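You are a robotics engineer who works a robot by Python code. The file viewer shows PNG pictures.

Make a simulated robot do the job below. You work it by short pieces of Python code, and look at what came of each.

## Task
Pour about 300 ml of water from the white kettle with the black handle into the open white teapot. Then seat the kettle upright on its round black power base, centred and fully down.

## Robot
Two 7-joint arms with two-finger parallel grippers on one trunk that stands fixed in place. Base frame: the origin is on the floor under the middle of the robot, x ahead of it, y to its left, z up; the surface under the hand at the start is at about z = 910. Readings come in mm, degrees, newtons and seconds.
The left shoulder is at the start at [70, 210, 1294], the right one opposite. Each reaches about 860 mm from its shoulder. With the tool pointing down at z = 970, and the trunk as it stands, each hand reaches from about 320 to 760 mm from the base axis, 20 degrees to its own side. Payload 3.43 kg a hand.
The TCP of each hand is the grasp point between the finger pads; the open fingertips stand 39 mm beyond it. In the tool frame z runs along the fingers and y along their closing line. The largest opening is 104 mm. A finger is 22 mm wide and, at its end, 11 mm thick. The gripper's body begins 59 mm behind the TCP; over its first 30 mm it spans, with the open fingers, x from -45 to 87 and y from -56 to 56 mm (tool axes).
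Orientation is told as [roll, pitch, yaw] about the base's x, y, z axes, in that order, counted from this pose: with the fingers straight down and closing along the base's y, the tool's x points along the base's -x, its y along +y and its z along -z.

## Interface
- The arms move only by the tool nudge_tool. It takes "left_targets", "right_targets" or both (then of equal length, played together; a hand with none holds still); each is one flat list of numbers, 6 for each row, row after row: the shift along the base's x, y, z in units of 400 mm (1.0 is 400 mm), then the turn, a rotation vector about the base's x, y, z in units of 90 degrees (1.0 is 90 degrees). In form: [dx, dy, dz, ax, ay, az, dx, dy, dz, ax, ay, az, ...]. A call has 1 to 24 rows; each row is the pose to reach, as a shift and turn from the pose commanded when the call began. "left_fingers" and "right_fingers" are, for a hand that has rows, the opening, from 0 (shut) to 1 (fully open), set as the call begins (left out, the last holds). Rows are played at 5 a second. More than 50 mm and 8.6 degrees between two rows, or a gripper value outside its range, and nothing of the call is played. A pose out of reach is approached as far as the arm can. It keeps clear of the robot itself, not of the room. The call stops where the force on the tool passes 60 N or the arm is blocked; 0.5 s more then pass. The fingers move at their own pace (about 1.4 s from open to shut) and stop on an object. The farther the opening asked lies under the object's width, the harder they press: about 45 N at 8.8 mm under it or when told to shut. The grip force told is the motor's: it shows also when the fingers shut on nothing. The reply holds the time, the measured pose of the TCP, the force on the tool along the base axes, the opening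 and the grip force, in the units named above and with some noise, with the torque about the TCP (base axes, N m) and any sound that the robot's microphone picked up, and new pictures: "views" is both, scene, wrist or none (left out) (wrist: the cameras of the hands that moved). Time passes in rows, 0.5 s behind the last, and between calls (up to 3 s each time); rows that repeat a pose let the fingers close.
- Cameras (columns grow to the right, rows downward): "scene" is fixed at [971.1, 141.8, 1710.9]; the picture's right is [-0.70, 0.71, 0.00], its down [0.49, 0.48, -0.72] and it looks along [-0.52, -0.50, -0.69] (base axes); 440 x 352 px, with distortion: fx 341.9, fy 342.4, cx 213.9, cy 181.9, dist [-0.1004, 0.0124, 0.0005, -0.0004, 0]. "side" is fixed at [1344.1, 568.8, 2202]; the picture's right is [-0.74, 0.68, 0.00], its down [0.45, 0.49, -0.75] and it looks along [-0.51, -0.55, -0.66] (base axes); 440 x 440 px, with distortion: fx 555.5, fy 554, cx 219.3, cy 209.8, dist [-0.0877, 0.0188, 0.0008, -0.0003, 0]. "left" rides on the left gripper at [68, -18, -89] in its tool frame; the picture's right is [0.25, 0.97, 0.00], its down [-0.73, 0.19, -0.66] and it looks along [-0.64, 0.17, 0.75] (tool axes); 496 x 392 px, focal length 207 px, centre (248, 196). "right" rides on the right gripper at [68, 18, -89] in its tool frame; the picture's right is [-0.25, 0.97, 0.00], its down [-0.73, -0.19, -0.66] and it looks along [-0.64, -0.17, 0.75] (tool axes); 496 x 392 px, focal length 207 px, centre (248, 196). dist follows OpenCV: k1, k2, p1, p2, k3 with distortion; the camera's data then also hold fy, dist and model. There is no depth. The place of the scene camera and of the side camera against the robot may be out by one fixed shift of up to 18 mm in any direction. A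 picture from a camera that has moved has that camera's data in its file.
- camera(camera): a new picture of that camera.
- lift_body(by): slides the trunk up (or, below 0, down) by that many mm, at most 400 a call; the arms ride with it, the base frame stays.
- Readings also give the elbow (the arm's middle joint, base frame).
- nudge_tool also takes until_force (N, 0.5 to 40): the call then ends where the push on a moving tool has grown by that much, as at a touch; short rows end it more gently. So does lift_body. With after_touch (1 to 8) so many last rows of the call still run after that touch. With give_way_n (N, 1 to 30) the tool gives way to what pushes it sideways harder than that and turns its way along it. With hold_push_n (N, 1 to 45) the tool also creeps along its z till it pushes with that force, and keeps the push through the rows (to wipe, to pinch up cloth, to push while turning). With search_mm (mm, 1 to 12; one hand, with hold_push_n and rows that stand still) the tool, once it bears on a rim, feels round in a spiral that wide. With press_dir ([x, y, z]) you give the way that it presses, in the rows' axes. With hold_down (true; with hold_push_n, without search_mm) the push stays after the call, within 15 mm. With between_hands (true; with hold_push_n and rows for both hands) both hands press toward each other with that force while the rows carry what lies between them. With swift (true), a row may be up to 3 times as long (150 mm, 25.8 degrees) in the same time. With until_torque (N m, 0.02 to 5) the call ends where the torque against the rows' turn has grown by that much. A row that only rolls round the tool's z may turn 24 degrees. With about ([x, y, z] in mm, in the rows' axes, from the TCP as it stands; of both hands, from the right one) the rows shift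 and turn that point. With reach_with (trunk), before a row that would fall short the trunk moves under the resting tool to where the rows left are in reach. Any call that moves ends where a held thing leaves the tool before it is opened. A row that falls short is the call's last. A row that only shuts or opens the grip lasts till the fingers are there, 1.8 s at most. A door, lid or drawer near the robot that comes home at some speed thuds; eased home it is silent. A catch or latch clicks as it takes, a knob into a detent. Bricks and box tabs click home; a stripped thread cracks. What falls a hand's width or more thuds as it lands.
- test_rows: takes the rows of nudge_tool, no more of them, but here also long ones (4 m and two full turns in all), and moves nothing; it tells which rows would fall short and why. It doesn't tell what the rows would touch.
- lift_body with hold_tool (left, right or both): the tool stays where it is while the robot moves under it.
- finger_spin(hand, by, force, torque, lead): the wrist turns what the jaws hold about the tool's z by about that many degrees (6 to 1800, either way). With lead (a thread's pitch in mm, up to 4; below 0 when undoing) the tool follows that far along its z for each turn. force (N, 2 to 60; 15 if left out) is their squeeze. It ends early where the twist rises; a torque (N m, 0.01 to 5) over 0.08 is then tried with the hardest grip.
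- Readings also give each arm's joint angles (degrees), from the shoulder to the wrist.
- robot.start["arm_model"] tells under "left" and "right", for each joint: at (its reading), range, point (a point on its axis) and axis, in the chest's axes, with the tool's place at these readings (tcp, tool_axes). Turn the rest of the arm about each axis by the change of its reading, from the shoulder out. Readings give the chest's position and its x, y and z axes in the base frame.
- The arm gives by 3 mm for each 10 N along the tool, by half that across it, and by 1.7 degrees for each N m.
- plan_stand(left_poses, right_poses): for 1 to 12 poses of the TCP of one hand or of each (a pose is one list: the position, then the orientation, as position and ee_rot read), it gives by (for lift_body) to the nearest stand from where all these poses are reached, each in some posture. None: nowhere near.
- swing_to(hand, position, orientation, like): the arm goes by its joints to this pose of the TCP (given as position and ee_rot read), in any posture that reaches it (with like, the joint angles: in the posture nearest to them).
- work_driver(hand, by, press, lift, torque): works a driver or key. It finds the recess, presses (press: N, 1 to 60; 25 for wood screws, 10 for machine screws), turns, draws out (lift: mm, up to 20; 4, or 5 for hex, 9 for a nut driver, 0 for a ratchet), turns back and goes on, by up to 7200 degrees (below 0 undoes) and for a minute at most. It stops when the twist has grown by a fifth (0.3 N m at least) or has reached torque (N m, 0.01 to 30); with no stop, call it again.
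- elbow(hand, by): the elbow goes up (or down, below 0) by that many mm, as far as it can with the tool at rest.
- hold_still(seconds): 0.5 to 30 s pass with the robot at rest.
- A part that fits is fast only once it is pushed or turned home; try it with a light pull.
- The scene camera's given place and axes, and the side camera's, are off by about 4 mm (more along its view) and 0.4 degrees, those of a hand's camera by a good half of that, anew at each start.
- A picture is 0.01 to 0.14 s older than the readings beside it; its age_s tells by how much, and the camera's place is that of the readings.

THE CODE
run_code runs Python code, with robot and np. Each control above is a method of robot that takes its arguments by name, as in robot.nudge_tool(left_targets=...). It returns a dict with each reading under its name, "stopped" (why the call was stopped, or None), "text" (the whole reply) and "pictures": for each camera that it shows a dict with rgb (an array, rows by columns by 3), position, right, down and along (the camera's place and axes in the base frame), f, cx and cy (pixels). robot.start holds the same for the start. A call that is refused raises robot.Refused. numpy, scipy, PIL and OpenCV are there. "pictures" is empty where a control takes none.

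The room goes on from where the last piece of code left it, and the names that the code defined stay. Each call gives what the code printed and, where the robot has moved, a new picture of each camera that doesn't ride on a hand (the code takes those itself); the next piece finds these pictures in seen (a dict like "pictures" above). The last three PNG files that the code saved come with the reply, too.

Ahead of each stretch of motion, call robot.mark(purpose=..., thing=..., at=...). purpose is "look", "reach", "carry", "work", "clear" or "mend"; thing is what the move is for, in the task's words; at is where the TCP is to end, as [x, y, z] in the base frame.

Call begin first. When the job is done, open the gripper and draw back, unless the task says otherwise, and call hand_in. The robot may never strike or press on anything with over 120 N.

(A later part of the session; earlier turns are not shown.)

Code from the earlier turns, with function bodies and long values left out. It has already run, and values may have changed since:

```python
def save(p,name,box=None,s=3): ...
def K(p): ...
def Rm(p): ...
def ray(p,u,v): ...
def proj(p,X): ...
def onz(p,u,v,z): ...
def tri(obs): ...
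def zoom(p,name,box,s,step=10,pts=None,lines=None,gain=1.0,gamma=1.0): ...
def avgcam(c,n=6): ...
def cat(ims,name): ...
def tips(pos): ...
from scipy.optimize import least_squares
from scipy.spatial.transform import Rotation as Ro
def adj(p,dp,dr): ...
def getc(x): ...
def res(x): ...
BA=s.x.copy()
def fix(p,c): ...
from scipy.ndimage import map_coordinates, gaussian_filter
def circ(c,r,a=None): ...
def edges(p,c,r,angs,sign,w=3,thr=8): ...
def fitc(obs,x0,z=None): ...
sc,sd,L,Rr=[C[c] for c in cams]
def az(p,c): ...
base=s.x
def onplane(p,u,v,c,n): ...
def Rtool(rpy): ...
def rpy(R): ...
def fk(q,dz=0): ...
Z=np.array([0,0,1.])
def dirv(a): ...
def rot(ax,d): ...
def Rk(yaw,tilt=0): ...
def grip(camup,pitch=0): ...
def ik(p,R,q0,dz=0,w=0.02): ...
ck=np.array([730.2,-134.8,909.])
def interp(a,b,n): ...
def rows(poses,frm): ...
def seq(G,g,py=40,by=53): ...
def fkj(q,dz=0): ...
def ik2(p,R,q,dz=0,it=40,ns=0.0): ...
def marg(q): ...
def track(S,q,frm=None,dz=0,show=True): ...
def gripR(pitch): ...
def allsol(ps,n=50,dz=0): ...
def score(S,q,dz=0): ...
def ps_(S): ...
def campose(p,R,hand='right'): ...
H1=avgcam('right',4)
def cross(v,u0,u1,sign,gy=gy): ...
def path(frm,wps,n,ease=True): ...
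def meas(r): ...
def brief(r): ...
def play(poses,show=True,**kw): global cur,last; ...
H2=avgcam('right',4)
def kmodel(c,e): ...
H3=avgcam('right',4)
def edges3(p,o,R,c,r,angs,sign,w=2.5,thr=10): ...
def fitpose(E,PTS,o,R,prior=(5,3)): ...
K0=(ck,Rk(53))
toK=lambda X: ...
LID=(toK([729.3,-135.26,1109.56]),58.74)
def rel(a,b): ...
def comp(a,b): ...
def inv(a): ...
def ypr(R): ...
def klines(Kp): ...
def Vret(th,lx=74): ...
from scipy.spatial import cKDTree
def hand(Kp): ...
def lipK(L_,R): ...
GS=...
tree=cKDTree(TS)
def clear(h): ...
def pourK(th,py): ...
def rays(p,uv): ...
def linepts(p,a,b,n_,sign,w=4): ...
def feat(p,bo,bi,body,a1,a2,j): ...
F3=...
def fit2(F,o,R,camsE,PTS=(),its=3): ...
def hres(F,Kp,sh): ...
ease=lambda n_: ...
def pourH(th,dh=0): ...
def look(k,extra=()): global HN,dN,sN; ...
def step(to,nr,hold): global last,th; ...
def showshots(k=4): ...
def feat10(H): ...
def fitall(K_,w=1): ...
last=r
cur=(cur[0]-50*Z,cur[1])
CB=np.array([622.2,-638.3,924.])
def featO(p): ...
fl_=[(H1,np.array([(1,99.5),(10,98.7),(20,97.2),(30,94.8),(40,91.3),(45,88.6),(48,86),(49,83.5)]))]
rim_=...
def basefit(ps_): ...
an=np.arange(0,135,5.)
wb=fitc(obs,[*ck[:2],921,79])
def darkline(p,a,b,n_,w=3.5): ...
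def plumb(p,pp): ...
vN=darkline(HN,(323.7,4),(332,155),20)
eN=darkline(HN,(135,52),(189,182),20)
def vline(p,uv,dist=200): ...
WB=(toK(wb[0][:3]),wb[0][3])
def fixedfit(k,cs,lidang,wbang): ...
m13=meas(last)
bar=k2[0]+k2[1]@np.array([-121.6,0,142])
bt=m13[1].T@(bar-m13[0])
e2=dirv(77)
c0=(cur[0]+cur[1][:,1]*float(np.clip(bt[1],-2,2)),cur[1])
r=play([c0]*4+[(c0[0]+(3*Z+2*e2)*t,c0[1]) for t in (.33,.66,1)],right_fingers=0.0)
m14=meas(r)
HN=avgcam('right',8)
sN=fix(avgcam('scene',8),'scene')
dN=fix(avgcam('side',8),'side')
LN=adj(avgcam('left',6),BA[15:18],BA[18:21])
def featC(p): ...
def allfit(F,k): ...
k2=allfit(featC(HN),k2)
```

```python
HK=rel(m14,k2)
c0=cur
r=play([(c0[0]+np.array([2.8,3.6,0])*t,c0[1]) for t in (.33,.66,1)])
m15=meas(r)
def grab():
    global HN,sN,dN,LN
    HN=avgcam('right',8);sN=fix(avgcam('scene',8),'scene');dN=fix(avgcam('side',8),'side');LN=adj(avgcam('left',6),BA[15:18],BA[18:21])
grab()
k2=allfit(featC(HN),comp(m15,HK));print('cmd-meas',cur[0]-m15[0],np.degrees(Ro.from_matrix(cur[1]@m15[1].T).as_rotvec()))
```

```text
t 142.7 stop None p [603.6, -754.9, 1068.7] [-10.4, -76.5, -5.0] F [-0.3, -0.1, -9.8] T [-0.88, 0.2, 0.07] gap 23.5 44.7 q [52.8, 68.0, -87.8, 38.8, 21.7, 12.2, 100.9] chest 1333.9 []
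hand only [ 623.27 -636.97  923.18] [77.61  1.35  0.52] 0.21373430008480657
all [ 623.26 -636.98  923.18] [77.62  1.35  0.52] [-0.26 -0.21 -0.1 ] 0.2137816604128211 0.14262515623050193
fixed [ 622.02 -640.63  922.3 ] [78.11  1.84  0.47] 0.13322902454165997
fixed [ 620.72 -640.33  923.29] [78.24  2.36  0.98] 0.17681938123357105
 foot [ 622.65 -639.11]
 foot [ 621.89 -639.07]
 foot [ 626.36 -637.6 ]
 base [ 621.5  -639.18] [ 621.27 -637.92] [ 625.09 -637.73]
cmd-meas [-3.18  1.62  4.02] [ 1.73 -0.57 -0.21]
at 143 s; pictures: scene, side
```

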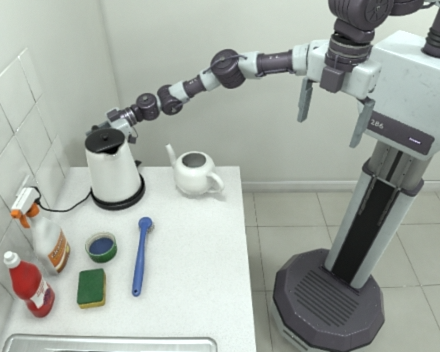

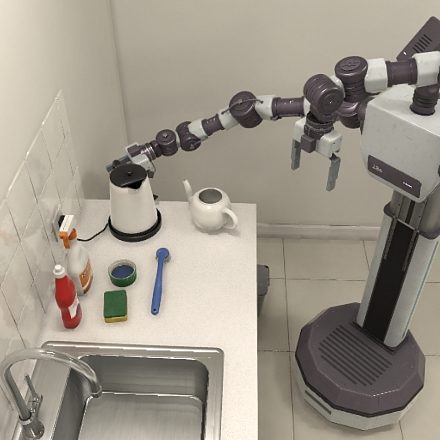

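```python
HK=rel(m15,k2)
KT=(np.array([622.5,-636.0,921.0]),Rk(77.6))
tgt=(hand(KT)[0],hand((KT[0],Rk(77.6,0.6)))[1])
print(tgt[0]-cur[0],np.degrees(Ro.from_matrix(tgt[1]@cur[1].T).as_rotvec()))
r=play(path(cur,[tgt],6))
m16=meas(r);grab()
k2=allfit(featC(HN),comp(m16,HK));print('cmd-meas',cur[0]-m16[0],np.degrees(Ro.from_matrix(cur[1]@m16[1].T).as_rotvec()))
zoom(HN,'c.png',(130,0,496,300),3,step=20,gamma=.6)
cat([zoom(sN,None,(85,165,150,215),11,gamma=.5),zoom(dN,None,(102,198,167,248),11,gamma=.5)],'a.png')
```

```text
[ 0.39 -3.68 -9.01] [-1.11 -0.09  0.19]
t 144.2 stop None p [601.9, -757.7, 1068.0] [-8.2, -77.3, -6.8] F [0.3, -0.6, 6.8] T [0.04, 0.14, -0.05] gap 23.2 44.6 q [51.4, 65.0, -86.1, 32.2, 22.8, 16.2, 102.4] chest 1335.1 []
hand only [ 623.25 -637.93  925.79] [77.85  0.21  0.37] 0.21683042289581905
all [ 623.6  -637.91  925.61] [77.9   0.13  0.12] [-0.88  0.07 -0.8 ] 0.21898091847461282 0.1719315384634034
fixed [ 622.73 -641.25  923.93] [78.61  0.91 -0.24] 0.14729502603558894
fixed [ 621.52 -638.63  925.34] [78.62  0.28  0.52] 0.1869671880386535
 foot [ 623.07 -638.31]
 foot [ 622.57 -638.31]
 foot [ 625.19 -637.47]
 base [ 621.49 -639.27] [ 621.28 -638.  ] [ 625.06 -638.37]
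cmd-meas [-1.09  0.74 -4.28] [ 0.21  0.18 -0.35]
at 144 s; pictures: scene, side, c.png, a.png
```

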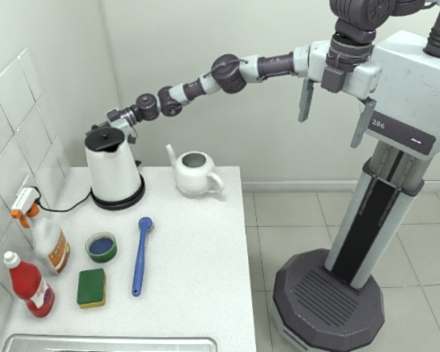

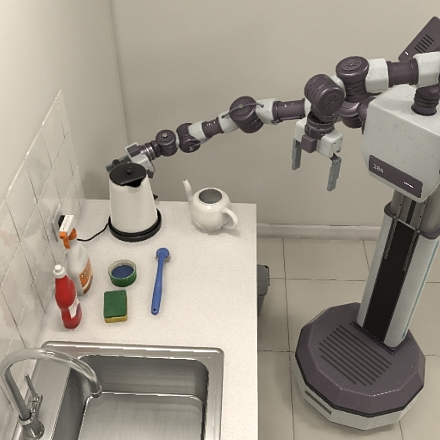

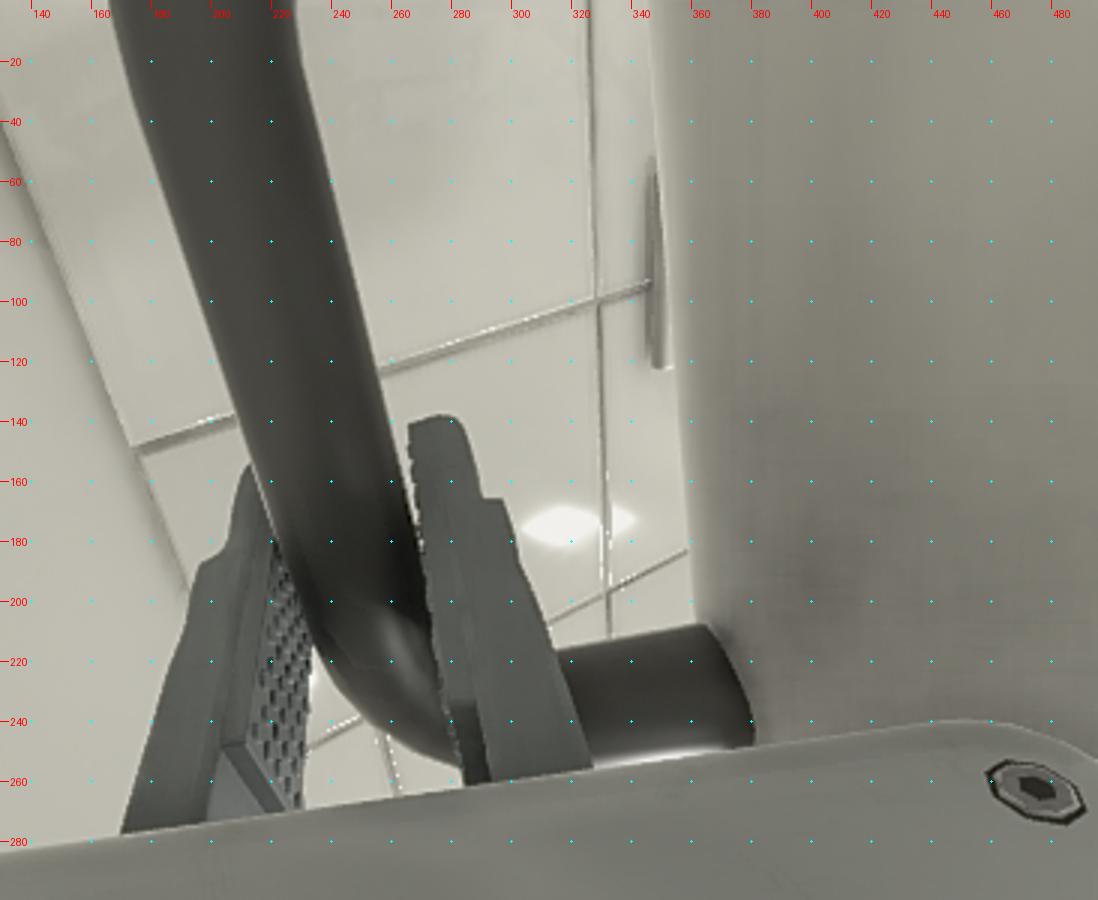

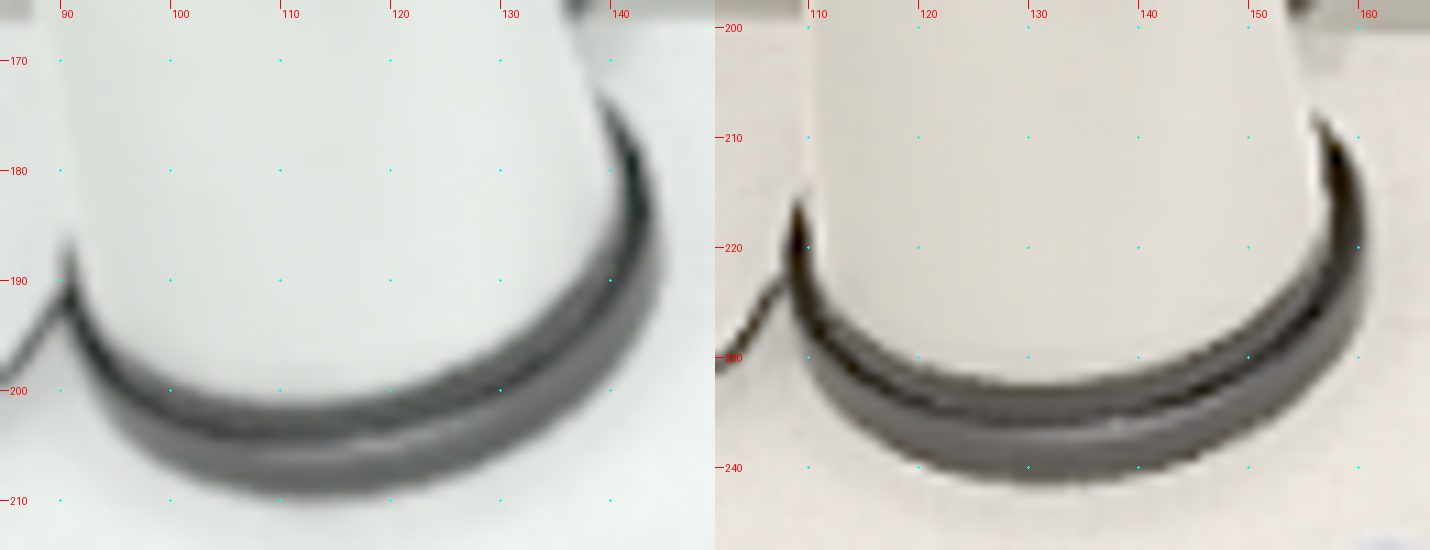

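```python
cat([zoom(H1,None,(275,0,496,155),5,gamma=1.3)],'a.png')
cat([zoom(H2,None,(320,140,496,205),7,gamma=.9)],'b.png')
cat([zoom(H3,None,(0,45,90,115),8,gamma=.5,step=5),zoom(H2,None,(0,35,110,115),7,gamma=.5,step=5)],'c.png')
for nm,p in (('H1',H1),('H2',H2)):print(nm,p['position'])
```

```text
H1 [ 471.5 -157.7 1085.9]
H2 [ 531.3 -117.6 1038. ]
at 144 s; pictures: a.png, b.png, c.png
```

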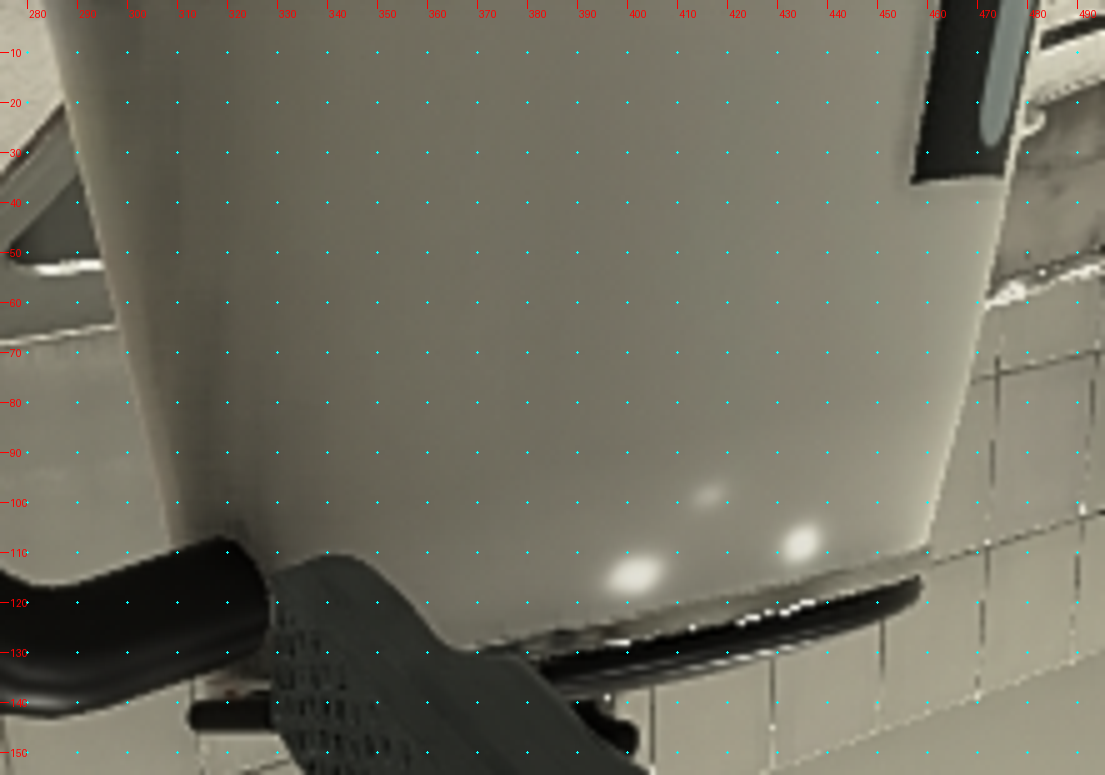

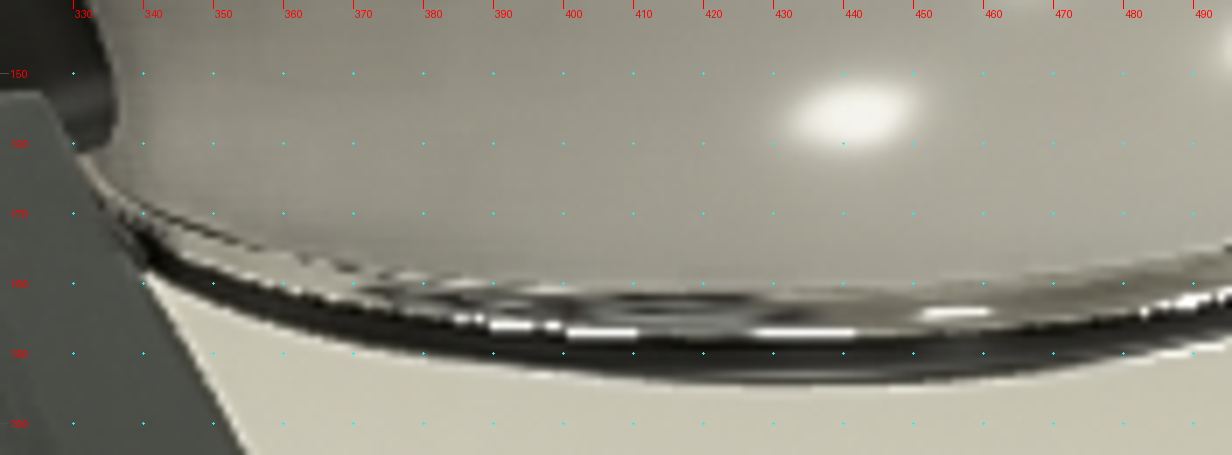

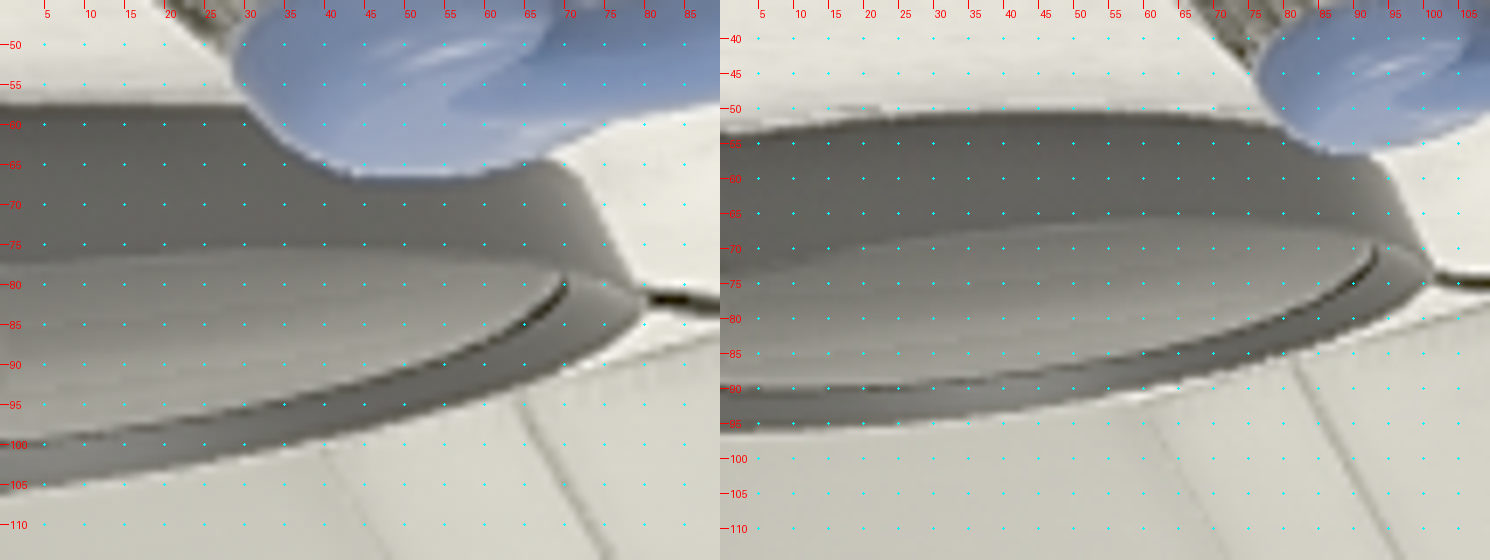

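```python
# cone axis from silhouettes at the start
sil=[(H1,np.r_[linepts(H1,(283.3,1),(287,18),4,0,2),linepts(H1,(291.5,37),(294,49),3,0,2),linepts(H1,(299.5,70),(308,103),6,0,2)]),
     (H1,np.r_[linepts(H1,(478,30),(472.7,55),6,0,2),linepts(H1,(470.5,66),(461,106),8,0,2)]),
     (H2,linepts(H2,(306.5,30),(323.5,128),12,0,3)),(H3,F3['body'])]
N_=[]
for p,pp in sil:
    o,d=rays(p,pp);nn=np.linalg.svd(d)[2][2]
    if nn@(ck+120*Z-o)>0:nn=-nn
    N_.append(nn);print('normal az',np.degrees(np.arctan2(nn[1],nn[0])).round(1),'elev',np.degrees(np.arcsin(nn[2])).round(2),'res px',((d@nn)*207).std().round(2))
for p,a_,b_ in ((H3,(323,26),(331,148)),(H1,(474.5,72),(470,148)),(H2,(140,96),(152,125))):
    print('plumb',plumb(p,darkline(p,a_,b_,14)))
# lid edge in H2: heights along the rim
gy=np.asarray(H2['rgb']).mean(2)
for u,v0 in ((350,184),(365,188.7),(380,191.5),(400,193.5),(420,194.3),(440,194.3),(460,193.3),(480,191),(492,189)):
    v=cross(u,v0-2,v0+2,1,gy.T);o,d=ray(H2,u,v);c=np.array([729.3,-135.26]);a_=d[:2]@d[:2];b_=(o[:2]-c)@d[:2];c_=(o[:2]-c)@(o[:2]-c)-58.74**2
    X=o+d*(-b_-np.sqrt(b_*b_-a_*c_))/a_;print(u,toK(X))
# dish
obsF=[(H1,fl_[0][1]),(H3,[(1,99.8),(10,98.8),(20,97.3),(30,95.5),(40,93.3),(50,90.5),(60,86.3),(66,82.8),(69.3,79.7)]),(H2,[(1,89.7),(20,89.7),(40,88.5),(60,85.8),(80,80.6),(88,76.3),(92.3,71.5)])]
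obsR=[(H1,rim_[0][1]),(H3,[(1,106),(20,103.6),(40,100.3),(60,94.8),(70,90.5),(77,86),(80.3,82.5),(70,78),(60,76.5),(40,75.6),(20,76),(1,77.3)]),(H2,[(1,96.5),(20,96),(40,94.5),(60,91.5),(80,86.5),(95,80),(101.5,74),(90,68),(70,65.8),(50,65.9),(30,68),(10,71.6)])]
obsB=[(H1,[(1,50.5),(10,52.7),(20,55.3),(30,59),(40,63.2),(48,68)]),(H3,[(1,57.4),(15,57.5),(28,57.8)]),(H2,[(1,53.6),(20,51.5),(40,50.5),(60,50.7),(78,52.7)])]
def f(x):
    r=[]
    for ob,z,rr in ((obsF,x[2],x[3]),(obsR,x[4],x[5]),(obsB,x[6],x[5])):
        for i,(p,pp) in enumerate(ob):
            u=proj(p,circ([x[0],x[1],z+x[7+i]],rr,np.arange(0,360,.2)));r+=list(cKDTree(u).query(np.array(pp,float))[0]/.3)
    return np.r_[r,x[7:]/1,(x[:2]-base[:2])/2]
s=least_squares(f,[*base[:2],922,80.5,929.5,89,908,0,0,0],diff_step=1e-4,x_scale=1);print('cx cy zf rf zr rr zb',s.x,s.fun.std())
```

```text
normal az -98.5 elev 5.62 res px 0.31
normal az 109.0 elev 7.26 res px 0.31
normal az -114.5 elev 4.53 res px 0.31
normal az -107.3 elev 5.12 res px 0.3
plumb (np.float64(0.20722602095367693), np.float64(0.20053901930003465))
plumb (np.float64(1.0893150152683508), np.float64(0.5853229849241627))
plumb (np.float64(0.18811121745411377), np.float64(1.1801809564027275e-14))
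350 [-55.42  22.32 203.08]
365 [-49.52  33.41 203.06]
380 [-43.42  40.98 203.15]
400 [-35.27  48.08 202.94]
420 [-27.06  53.04 203.72]
440 [-18.77  56.4  203.89]
460 [-10.23  58.44 204.02]
480 [ -1.23  59.18 203.74]
492 [  4.66  58.92 203.86]
cx cy zf rf zr rr zb [ 620.75 -639.3   922.63   80.58  930.05   91.08  910.03   -0.82    0.71    1.23] 0.968979431979675
at 144 s; pictures: none, as the robot has not moved
```

```python
cat([zoom(H3,None,(60,135,125,180),8,step=5),zoom(H2,None,(75,115,140,160),8,step=5),zoom(H1,None,(10,155,75,200),8,step=5)],'a.png')
cat([zoom(HN,None,(155,130,200,170),10,step=5),zoom(HN,None,(305,80,350,120),10,step=5)],'b.png')
cat([zoom(sc,None,(0,40,85,200),6),zoom(sd,None,(20,80,105,240),6)],'c.png')
print(HN['position'],H3['position'])
```

```text
[ 507.2 -715.8 1020.8] [ 586.  -160.2 1018.8]
at 144 s; pictures: a.png, b.png, c.png
```

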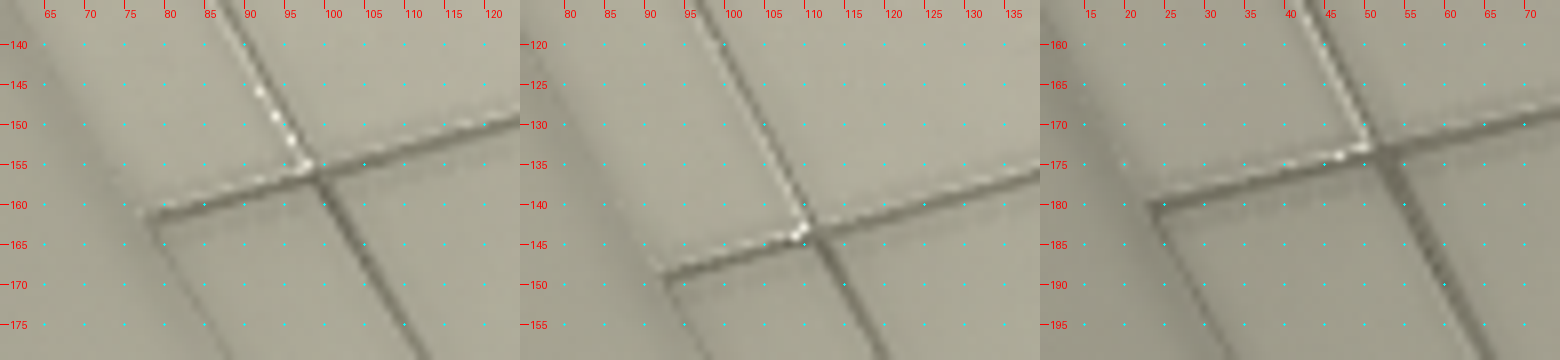

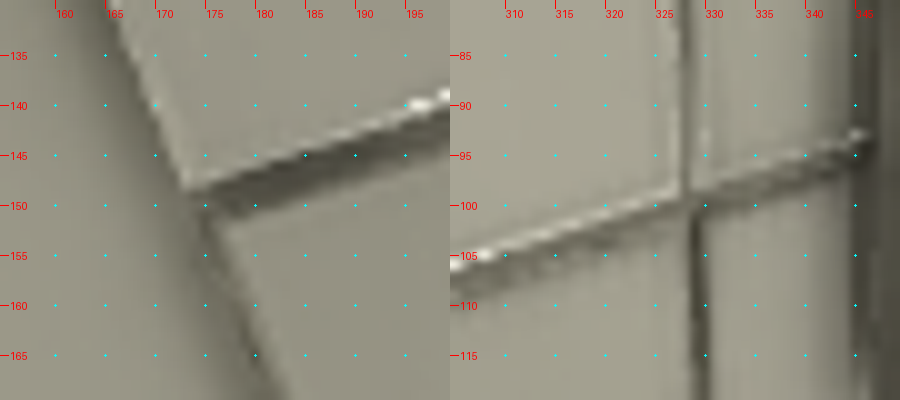

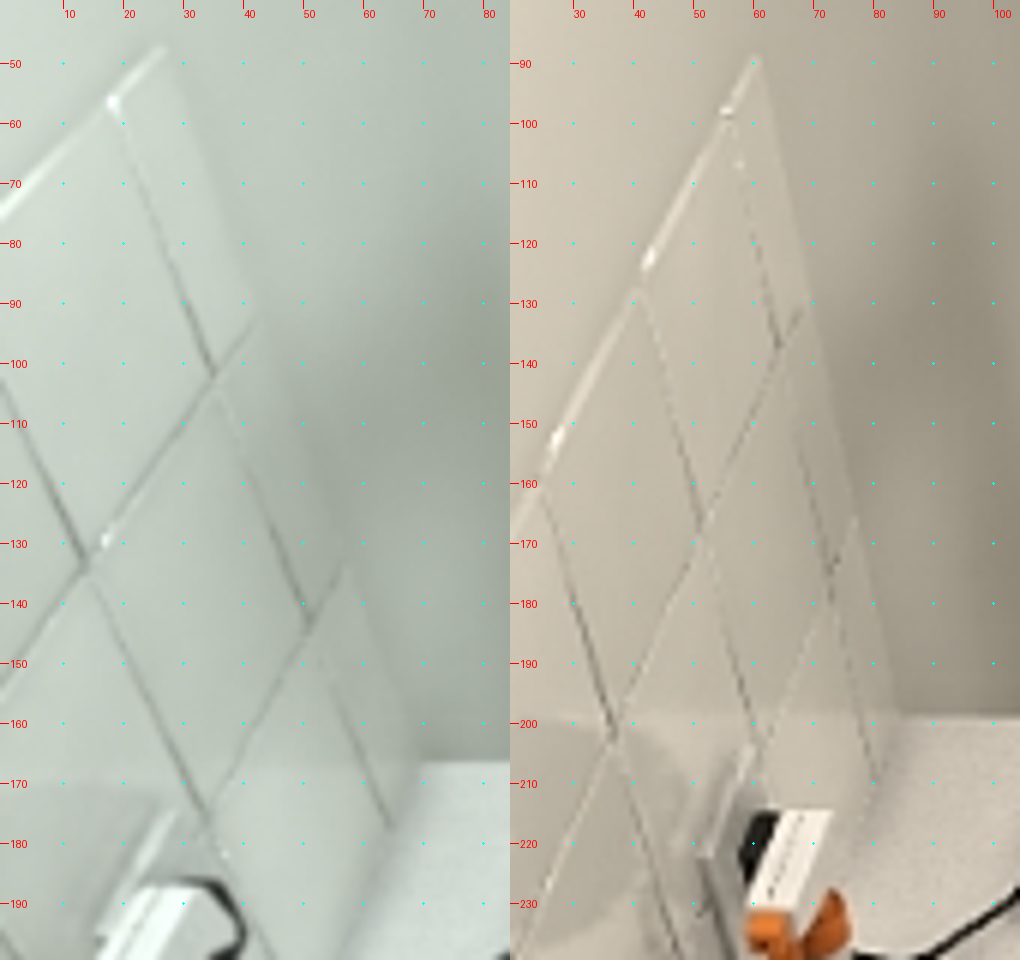

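```python
for nm,ob,now in (('end',[(H3,77.7,161.7),(H2,92.2,149),(H1,23.3,180.3),(sc,57.5,132.7),(sd,77,165.5)],(174.3,150.3)),('joint',[(H3,98.8,156.2),(H2,111.2,143.6),(H1,52,173.6),(sc,51,143.8),(sd,72.8,177)],(328.5,100))):
    X,rs=tri(ob);print(nm,X,rs)
    for p,u,v in ob+[(HN,*now)]:
        o,d=ray(p,u,v);print('   ',o+d*((X-o)@d)-X)
    print(' all',tri(ob+[(HN,*now)]))
pp=featC(HN)['body'];pp=np.r_[linepts(HN,(346.5,3),(348.8,45),8,0,2),linepts(HN,(355,128),(358.3,175),8,0,2)]
o,d=rays(HN,pp);nn=np.linalg.svd(d)[2][2];nn*=np.sign(nn[2]);print('rear outline elev',np.degrees(np.arcsin(nn[2])),np.degrees(np.arctan2(nn[1],nn[0])),((d@nn)*207).std())
```

```text
end [ 680.65 -866.77 1061.52] [array([-0.5,  0.2]), array([ 0.3, -0.1]), array([-0.2,  0.3]), array([-0.2,  0.5]), array([ 0. , -0.2])]
    [ 1.16  0.14 -0.21]
    [-0.81 -0.16  0.14]
    [ 0.58  0.19 -0.64]
    [-1.23 -0.4   1.17]
    [ 0.31  0.22 -0.46]
    [0.95 1.37 0.91]
 all (array([ 680.74, -865.77, 1061.82]), [array([-0.3,  0.3]), array([ 0.5, -0.1]), array([0.1, 0.4]), array([-0.1,  0.5]), array([ 0.1, -0.1]), array([-1. , -0.2])])
joint [ 723.11 -824.97 1060.96] [array([-0.3, -0.2]), array([ 0.7, -0.2]), array([-0.1,  0.1]), array([0.3, 0.4]), array([-0. , -0.8])]
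    [0.24 0.1  0.71]
    [-1.79 -0.48  0.08]
    [ 0.26  0.1  -0.05]
    [ 0.22 -0.95  1.34]
    [ 1.07  1.24 -2.08]
    [  1.22 109.96 -12.82]
 all (array([ 719.41, -768.06, 1067.05]), [array([5.4, 2.4]), array([6.7, 1.3]), array([ 9.8, -0.2]), array([8.9, 6. ]), array([9.7, 5.1]), array([-54.9,  31.3])])
rear outline elev 4.860762725302093 -85.24002981044103 0.2996846355125695
at 144 s; pictures: none, as the robot has not moved
```

```python
robot.mark(purpose='clear',thing='white kettle with the black handle',at=[470,-745,1140])
r=play([(cur[0]+Z*d,cur[1]) for d in (1.5,3)],right_fingers=0.47)
grab()
def featO2(p):
    return dict(p=p,bar=np.r_[linepts(p,(170.5,50),(205,135),10,-1,7),linepts(p,(227,50),(252,130),10,1,7)],body=np.r_[linepts(p,(336.5,5),(340,45),6,0,5),linepts(p,(351,128),(356,175),6,0,4)],arm=np.r_[linepts(p,(299,216),(302,215.7),2,-1*0,5),linepts(p,(357,205),(360,204.7),2,0,4)],j=linepts(p,(380,239),(380,242),2,1,6))
k2=allfit(featO2(HN),k2)
m17=meas(r);print('bar in tool',m17[1].T@(k2[0]+k2[1]@np.array([-121.6,0,142])-m17[0]))
zoom(HN,'c.png',(130,0,496,300),3,step=20,gamma=.6)
cat([zoom(sN,None,(85,165,150,215),11,gamma=.5),zoom(dN,None,(102,198,167,248),11,gamma=.5)],'a.png')
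out=(cur[0]-75*cur[1][:,2],cur[1]);fin=(np.array([470,-745,1140.]),Rk(92)@grip(0,42))
ps=path(cur,[(cur[0]-40*cur[1][:,2],cur[1]),out,fin],12)
print([round(tree.query(h[0]+GS@h[1].T)[0].min()) for h in ps],robot.test_rows(right_targets=rows(ps,cur))['text'])
print(proj(campose(*fin),circ(base,89,np.array([90,135,180,225,270.]))))
```

```text
t 145.2 stop None p [602.3, -757.0, 1066.5] [-8.0, -77.3, -7.0] F [-0.3, 0.7, 0.1] T [0.02, -0.02, 0.01] gap 48.3 0.1 q [51.2, 65.7, -86.1, 33.8, 22.9, 15.2, 102.2] chest 1334.7 []
hand only [ 624.19 -643.84  924.79] [77.    3.88  2.08] 0.9582890682431208
all [ 624.7  -643.83  924.45] [77.13  3.75  1.67] [-2.29  2.36 -1.1 ] 0.9712684993368111 0.2083451240405649
fixed [ 622.56 -640.02  923.8 ] [80.92  2.3   0.6 ] 0.14177051749841543
fixed [ 621.58 -638.63  924.93] [81.01  2.17  1.15] 0.20377484692781042
 foot [ 621.28 -641.28]
 foot [ 620.47 -641.23]
 foot [ 623.46 -639.78]
 base [ 621.53 -639.14] [ 621.28 -637.94] [ 625.39 -638.06]
bar in tool [-7.6   3.06 -1.02]
[56, 59, 56, 44, 44, 50, 58, 73, 94, 114, 127, 132] every row is in reach
[[392.29 -13.61]
 [400.25 -75.03]
 [336.45 -88.74]
 [262.52 -28.29]
 [245.95  30.92]]
at 145 s; pictures: scene, side, c.png, a.png
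```

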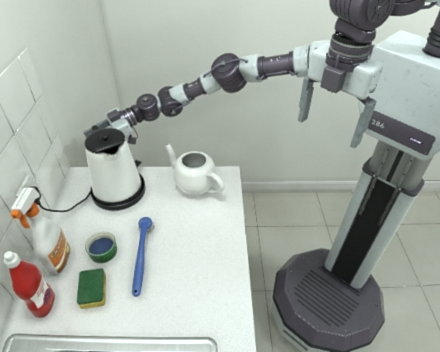

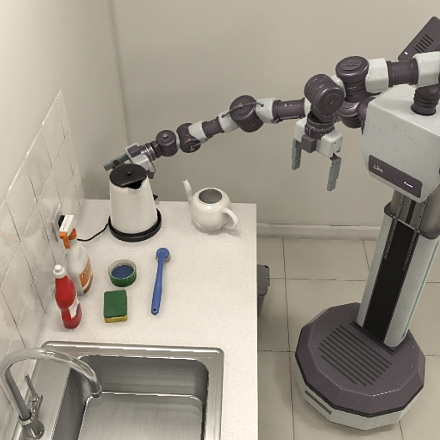

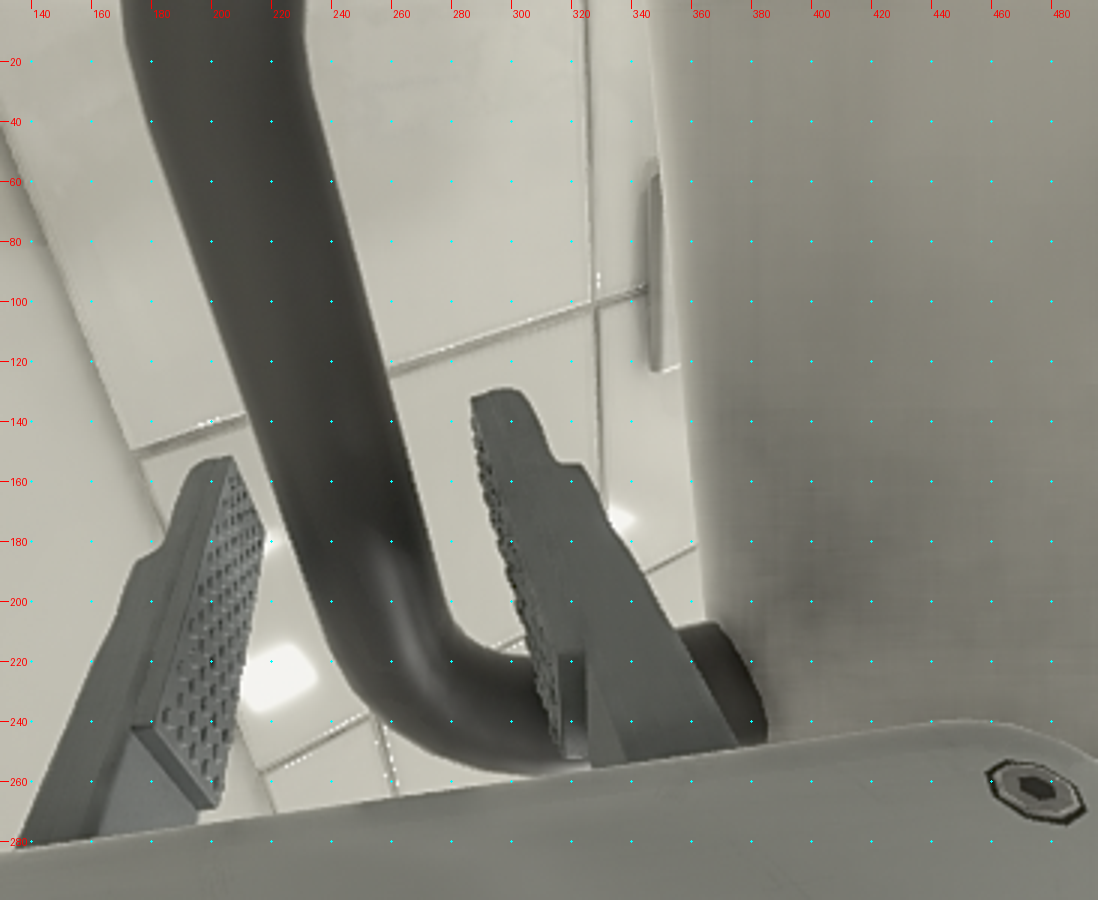

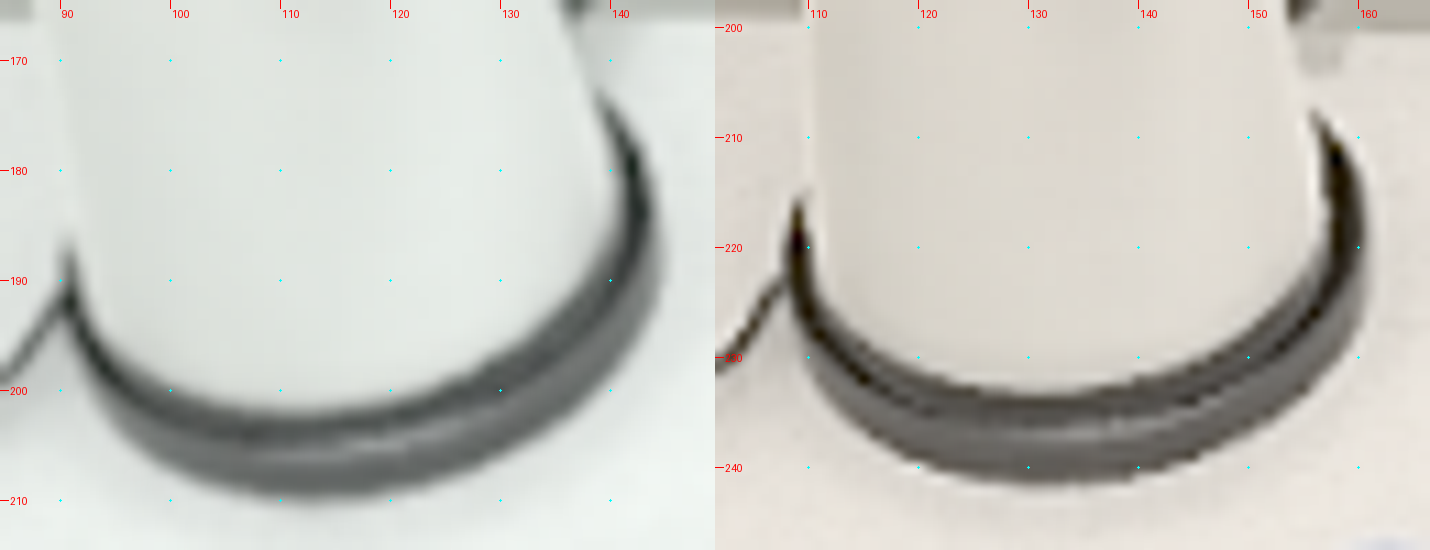

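```python
out=(cur[0]-85*cur[1][:,2],cur[1]);fin=(np.array([440,-750,1150.]),Rk(102)@grip(0,58))
print(proj(campose(*fin),circ(base,89,np.array([90,135,180,225,270.]))))
p1=[(cur[0]+(out[0]-cur[0])*t,cur[1]) for t in (.1,.3,.55,.8,1)]
p2=path(out,[(out[0]-25*out[1][:,2]+[0,-14,6],out[1]),fin],9,ease=False)
tt=robot.test_rows(right_targets=rows(p1+p2,cur))['text'];cl=[round(tree.query(h[0]+GS@h[1].T)[0].min()) for h in p1+p2];print(tt,cl)
if 'every row' in tt and min(cl)>30:
    robot.mark(purpose='clear',thing='white kettle with the black handle',at=[440,-750,1150])
    r=play(p1)
    if not r['stopped']: r=play(p2,right_fingers=1.0)
    grab()
    zoom(HN,'a.png',(0,0,496,300),3,step=20,gamma=.7)
    u=proj(HN,circ(base,95));b=(max(0,int(u[:,0].min())-10),max(0,int(u[:,1].min())-20),min(496,int(u[:,0].max())+10),int(u[:,1].max())+10)
    zoom(HN,'b.png',b,7,gamma=.5)
```

```text
[[345.98  90.18]
 [347.61  57.7 ]
 [309.78  44.22]
 [261.33  67.31]
 [244.3  102.04]]
every row is in reach [57, 58, 49, 43, 43, 54, 61, 67, 80, 98, 119, 144, 169, 190]
t 147.3 stop None p [522.9, -734.0, 1085.4] [-7.9, -77.2, -7.1] F [-0.2, 0.2, -0.1] T [-0.02, -0.03, 0.04] gap 48.3 0.0 q [43.5, 84.4, -87.3, 66.1, 29.9, 1.0, 100.5] chest 1334.7 []
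Traceback (most recent call last):
  File "code57", line 10, in <module>
    if not r['stopped']: r=play(p2,right_fingers=1.0)
                           ~~~~^^^^^^^^^^^^^^^^^^^^^^
  File "code22", line 17, in play
    r=robot.nudge_tool(right_targets=rows(poses,cur),**kw);last=r
Refused: row 7 steps farther than a row can; nothing moved
at 147 s; pictures: scene, side
```

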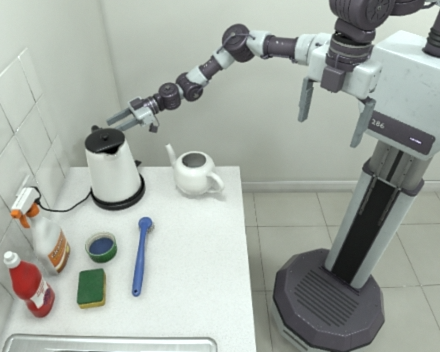

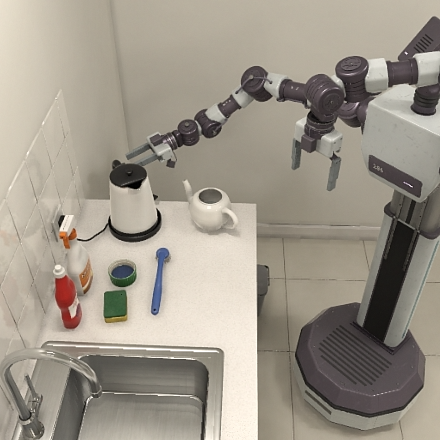

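```python
p2=path(cur,[(out[0]-25*out[1][:,2]+[0,-14,6],out[1]),fin],12,ease=False)
r=play(p2,right_fingers=1.0)
grab()
zoom(HN,'a.png',(0,0,496,300),3,step=20,gamma=.7)
zoom(HN,'b.png',(220,25,370,125),8,gamma=.5)
cat([zoom(sc,None,(0,110,260,352),3,step=50),zoom(sN,None,(0,110,260,352),3,step=50)],'c.png')
```

```text
Traceback (most recent call last):
  File "code58", line 3, in <module>
    r=play(p2,right_fingers=1.0)
  File "code22", line 17, in play
    r=robot.nudge_tool(right_targets=rows(poses,cur),**kw);last=r
Refused: row 12 steps farther than a row can; nothing moved
at 147 s; pictures: scene, side
```

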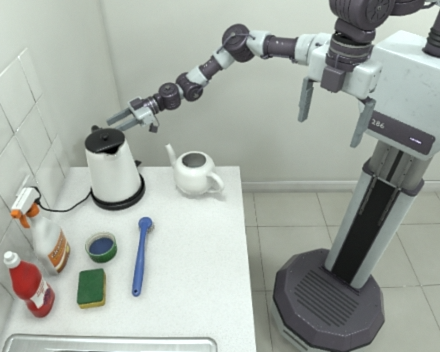

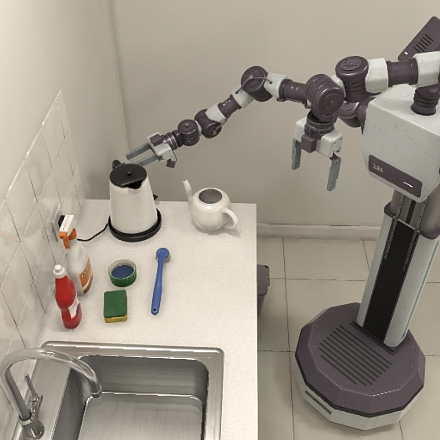

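```python
for nr in range(12,24):
    p2=path(cur,[(out[0]-25*out[1][:,2]+[0,-14,6],out[1]),fin],nr)
    if max(np.degrees(Ro.from_matrix(b[1]@a[1].T).magnitude()) for a,b in zip([cur]+p2,p2))<8:break
# clearance of the fully open inner finger from the kettle body
print(nr,[round(min(np.hypot(*((h[0]+h[1]@np.array([x,y,39.]))[:2]-CB[:2])) for x in (-11,11) for y in (52,64))-66) for h in p2])
r=play(p2,right_fingers=1.0)
grab()
zoom(HN,'a.png',(0,0,496,300),3,step=20,gamma=.7)
zoom(HN,'b.png',(220,25,370,125),8,gamma=.5)
cat([zoom(sc,None,(0,110,260,352),3,step=50),zoom(sN,None,(0,110,260,352),3,step=50)],'c.png')
```

```text
15 [1, 8, 19, 27, 35, 44, 53, 63, 72, 81, 89, 96, 101, 104, 106]
t 152.3 stop None p [441.4, -750.5, 1149.2] [0.1, -32.3, 12.4] F [-0.2, 0.1, 0.0] T [0.02, 0.01, 0.02] gap 103.9 0.0 q [111.2, 67.1, -138.6, 18.6, -63.1, 56.9, 44.1] chest 1334.5 []
at 152 s; pictures: scene, side, a.png, b.png, c.png
```

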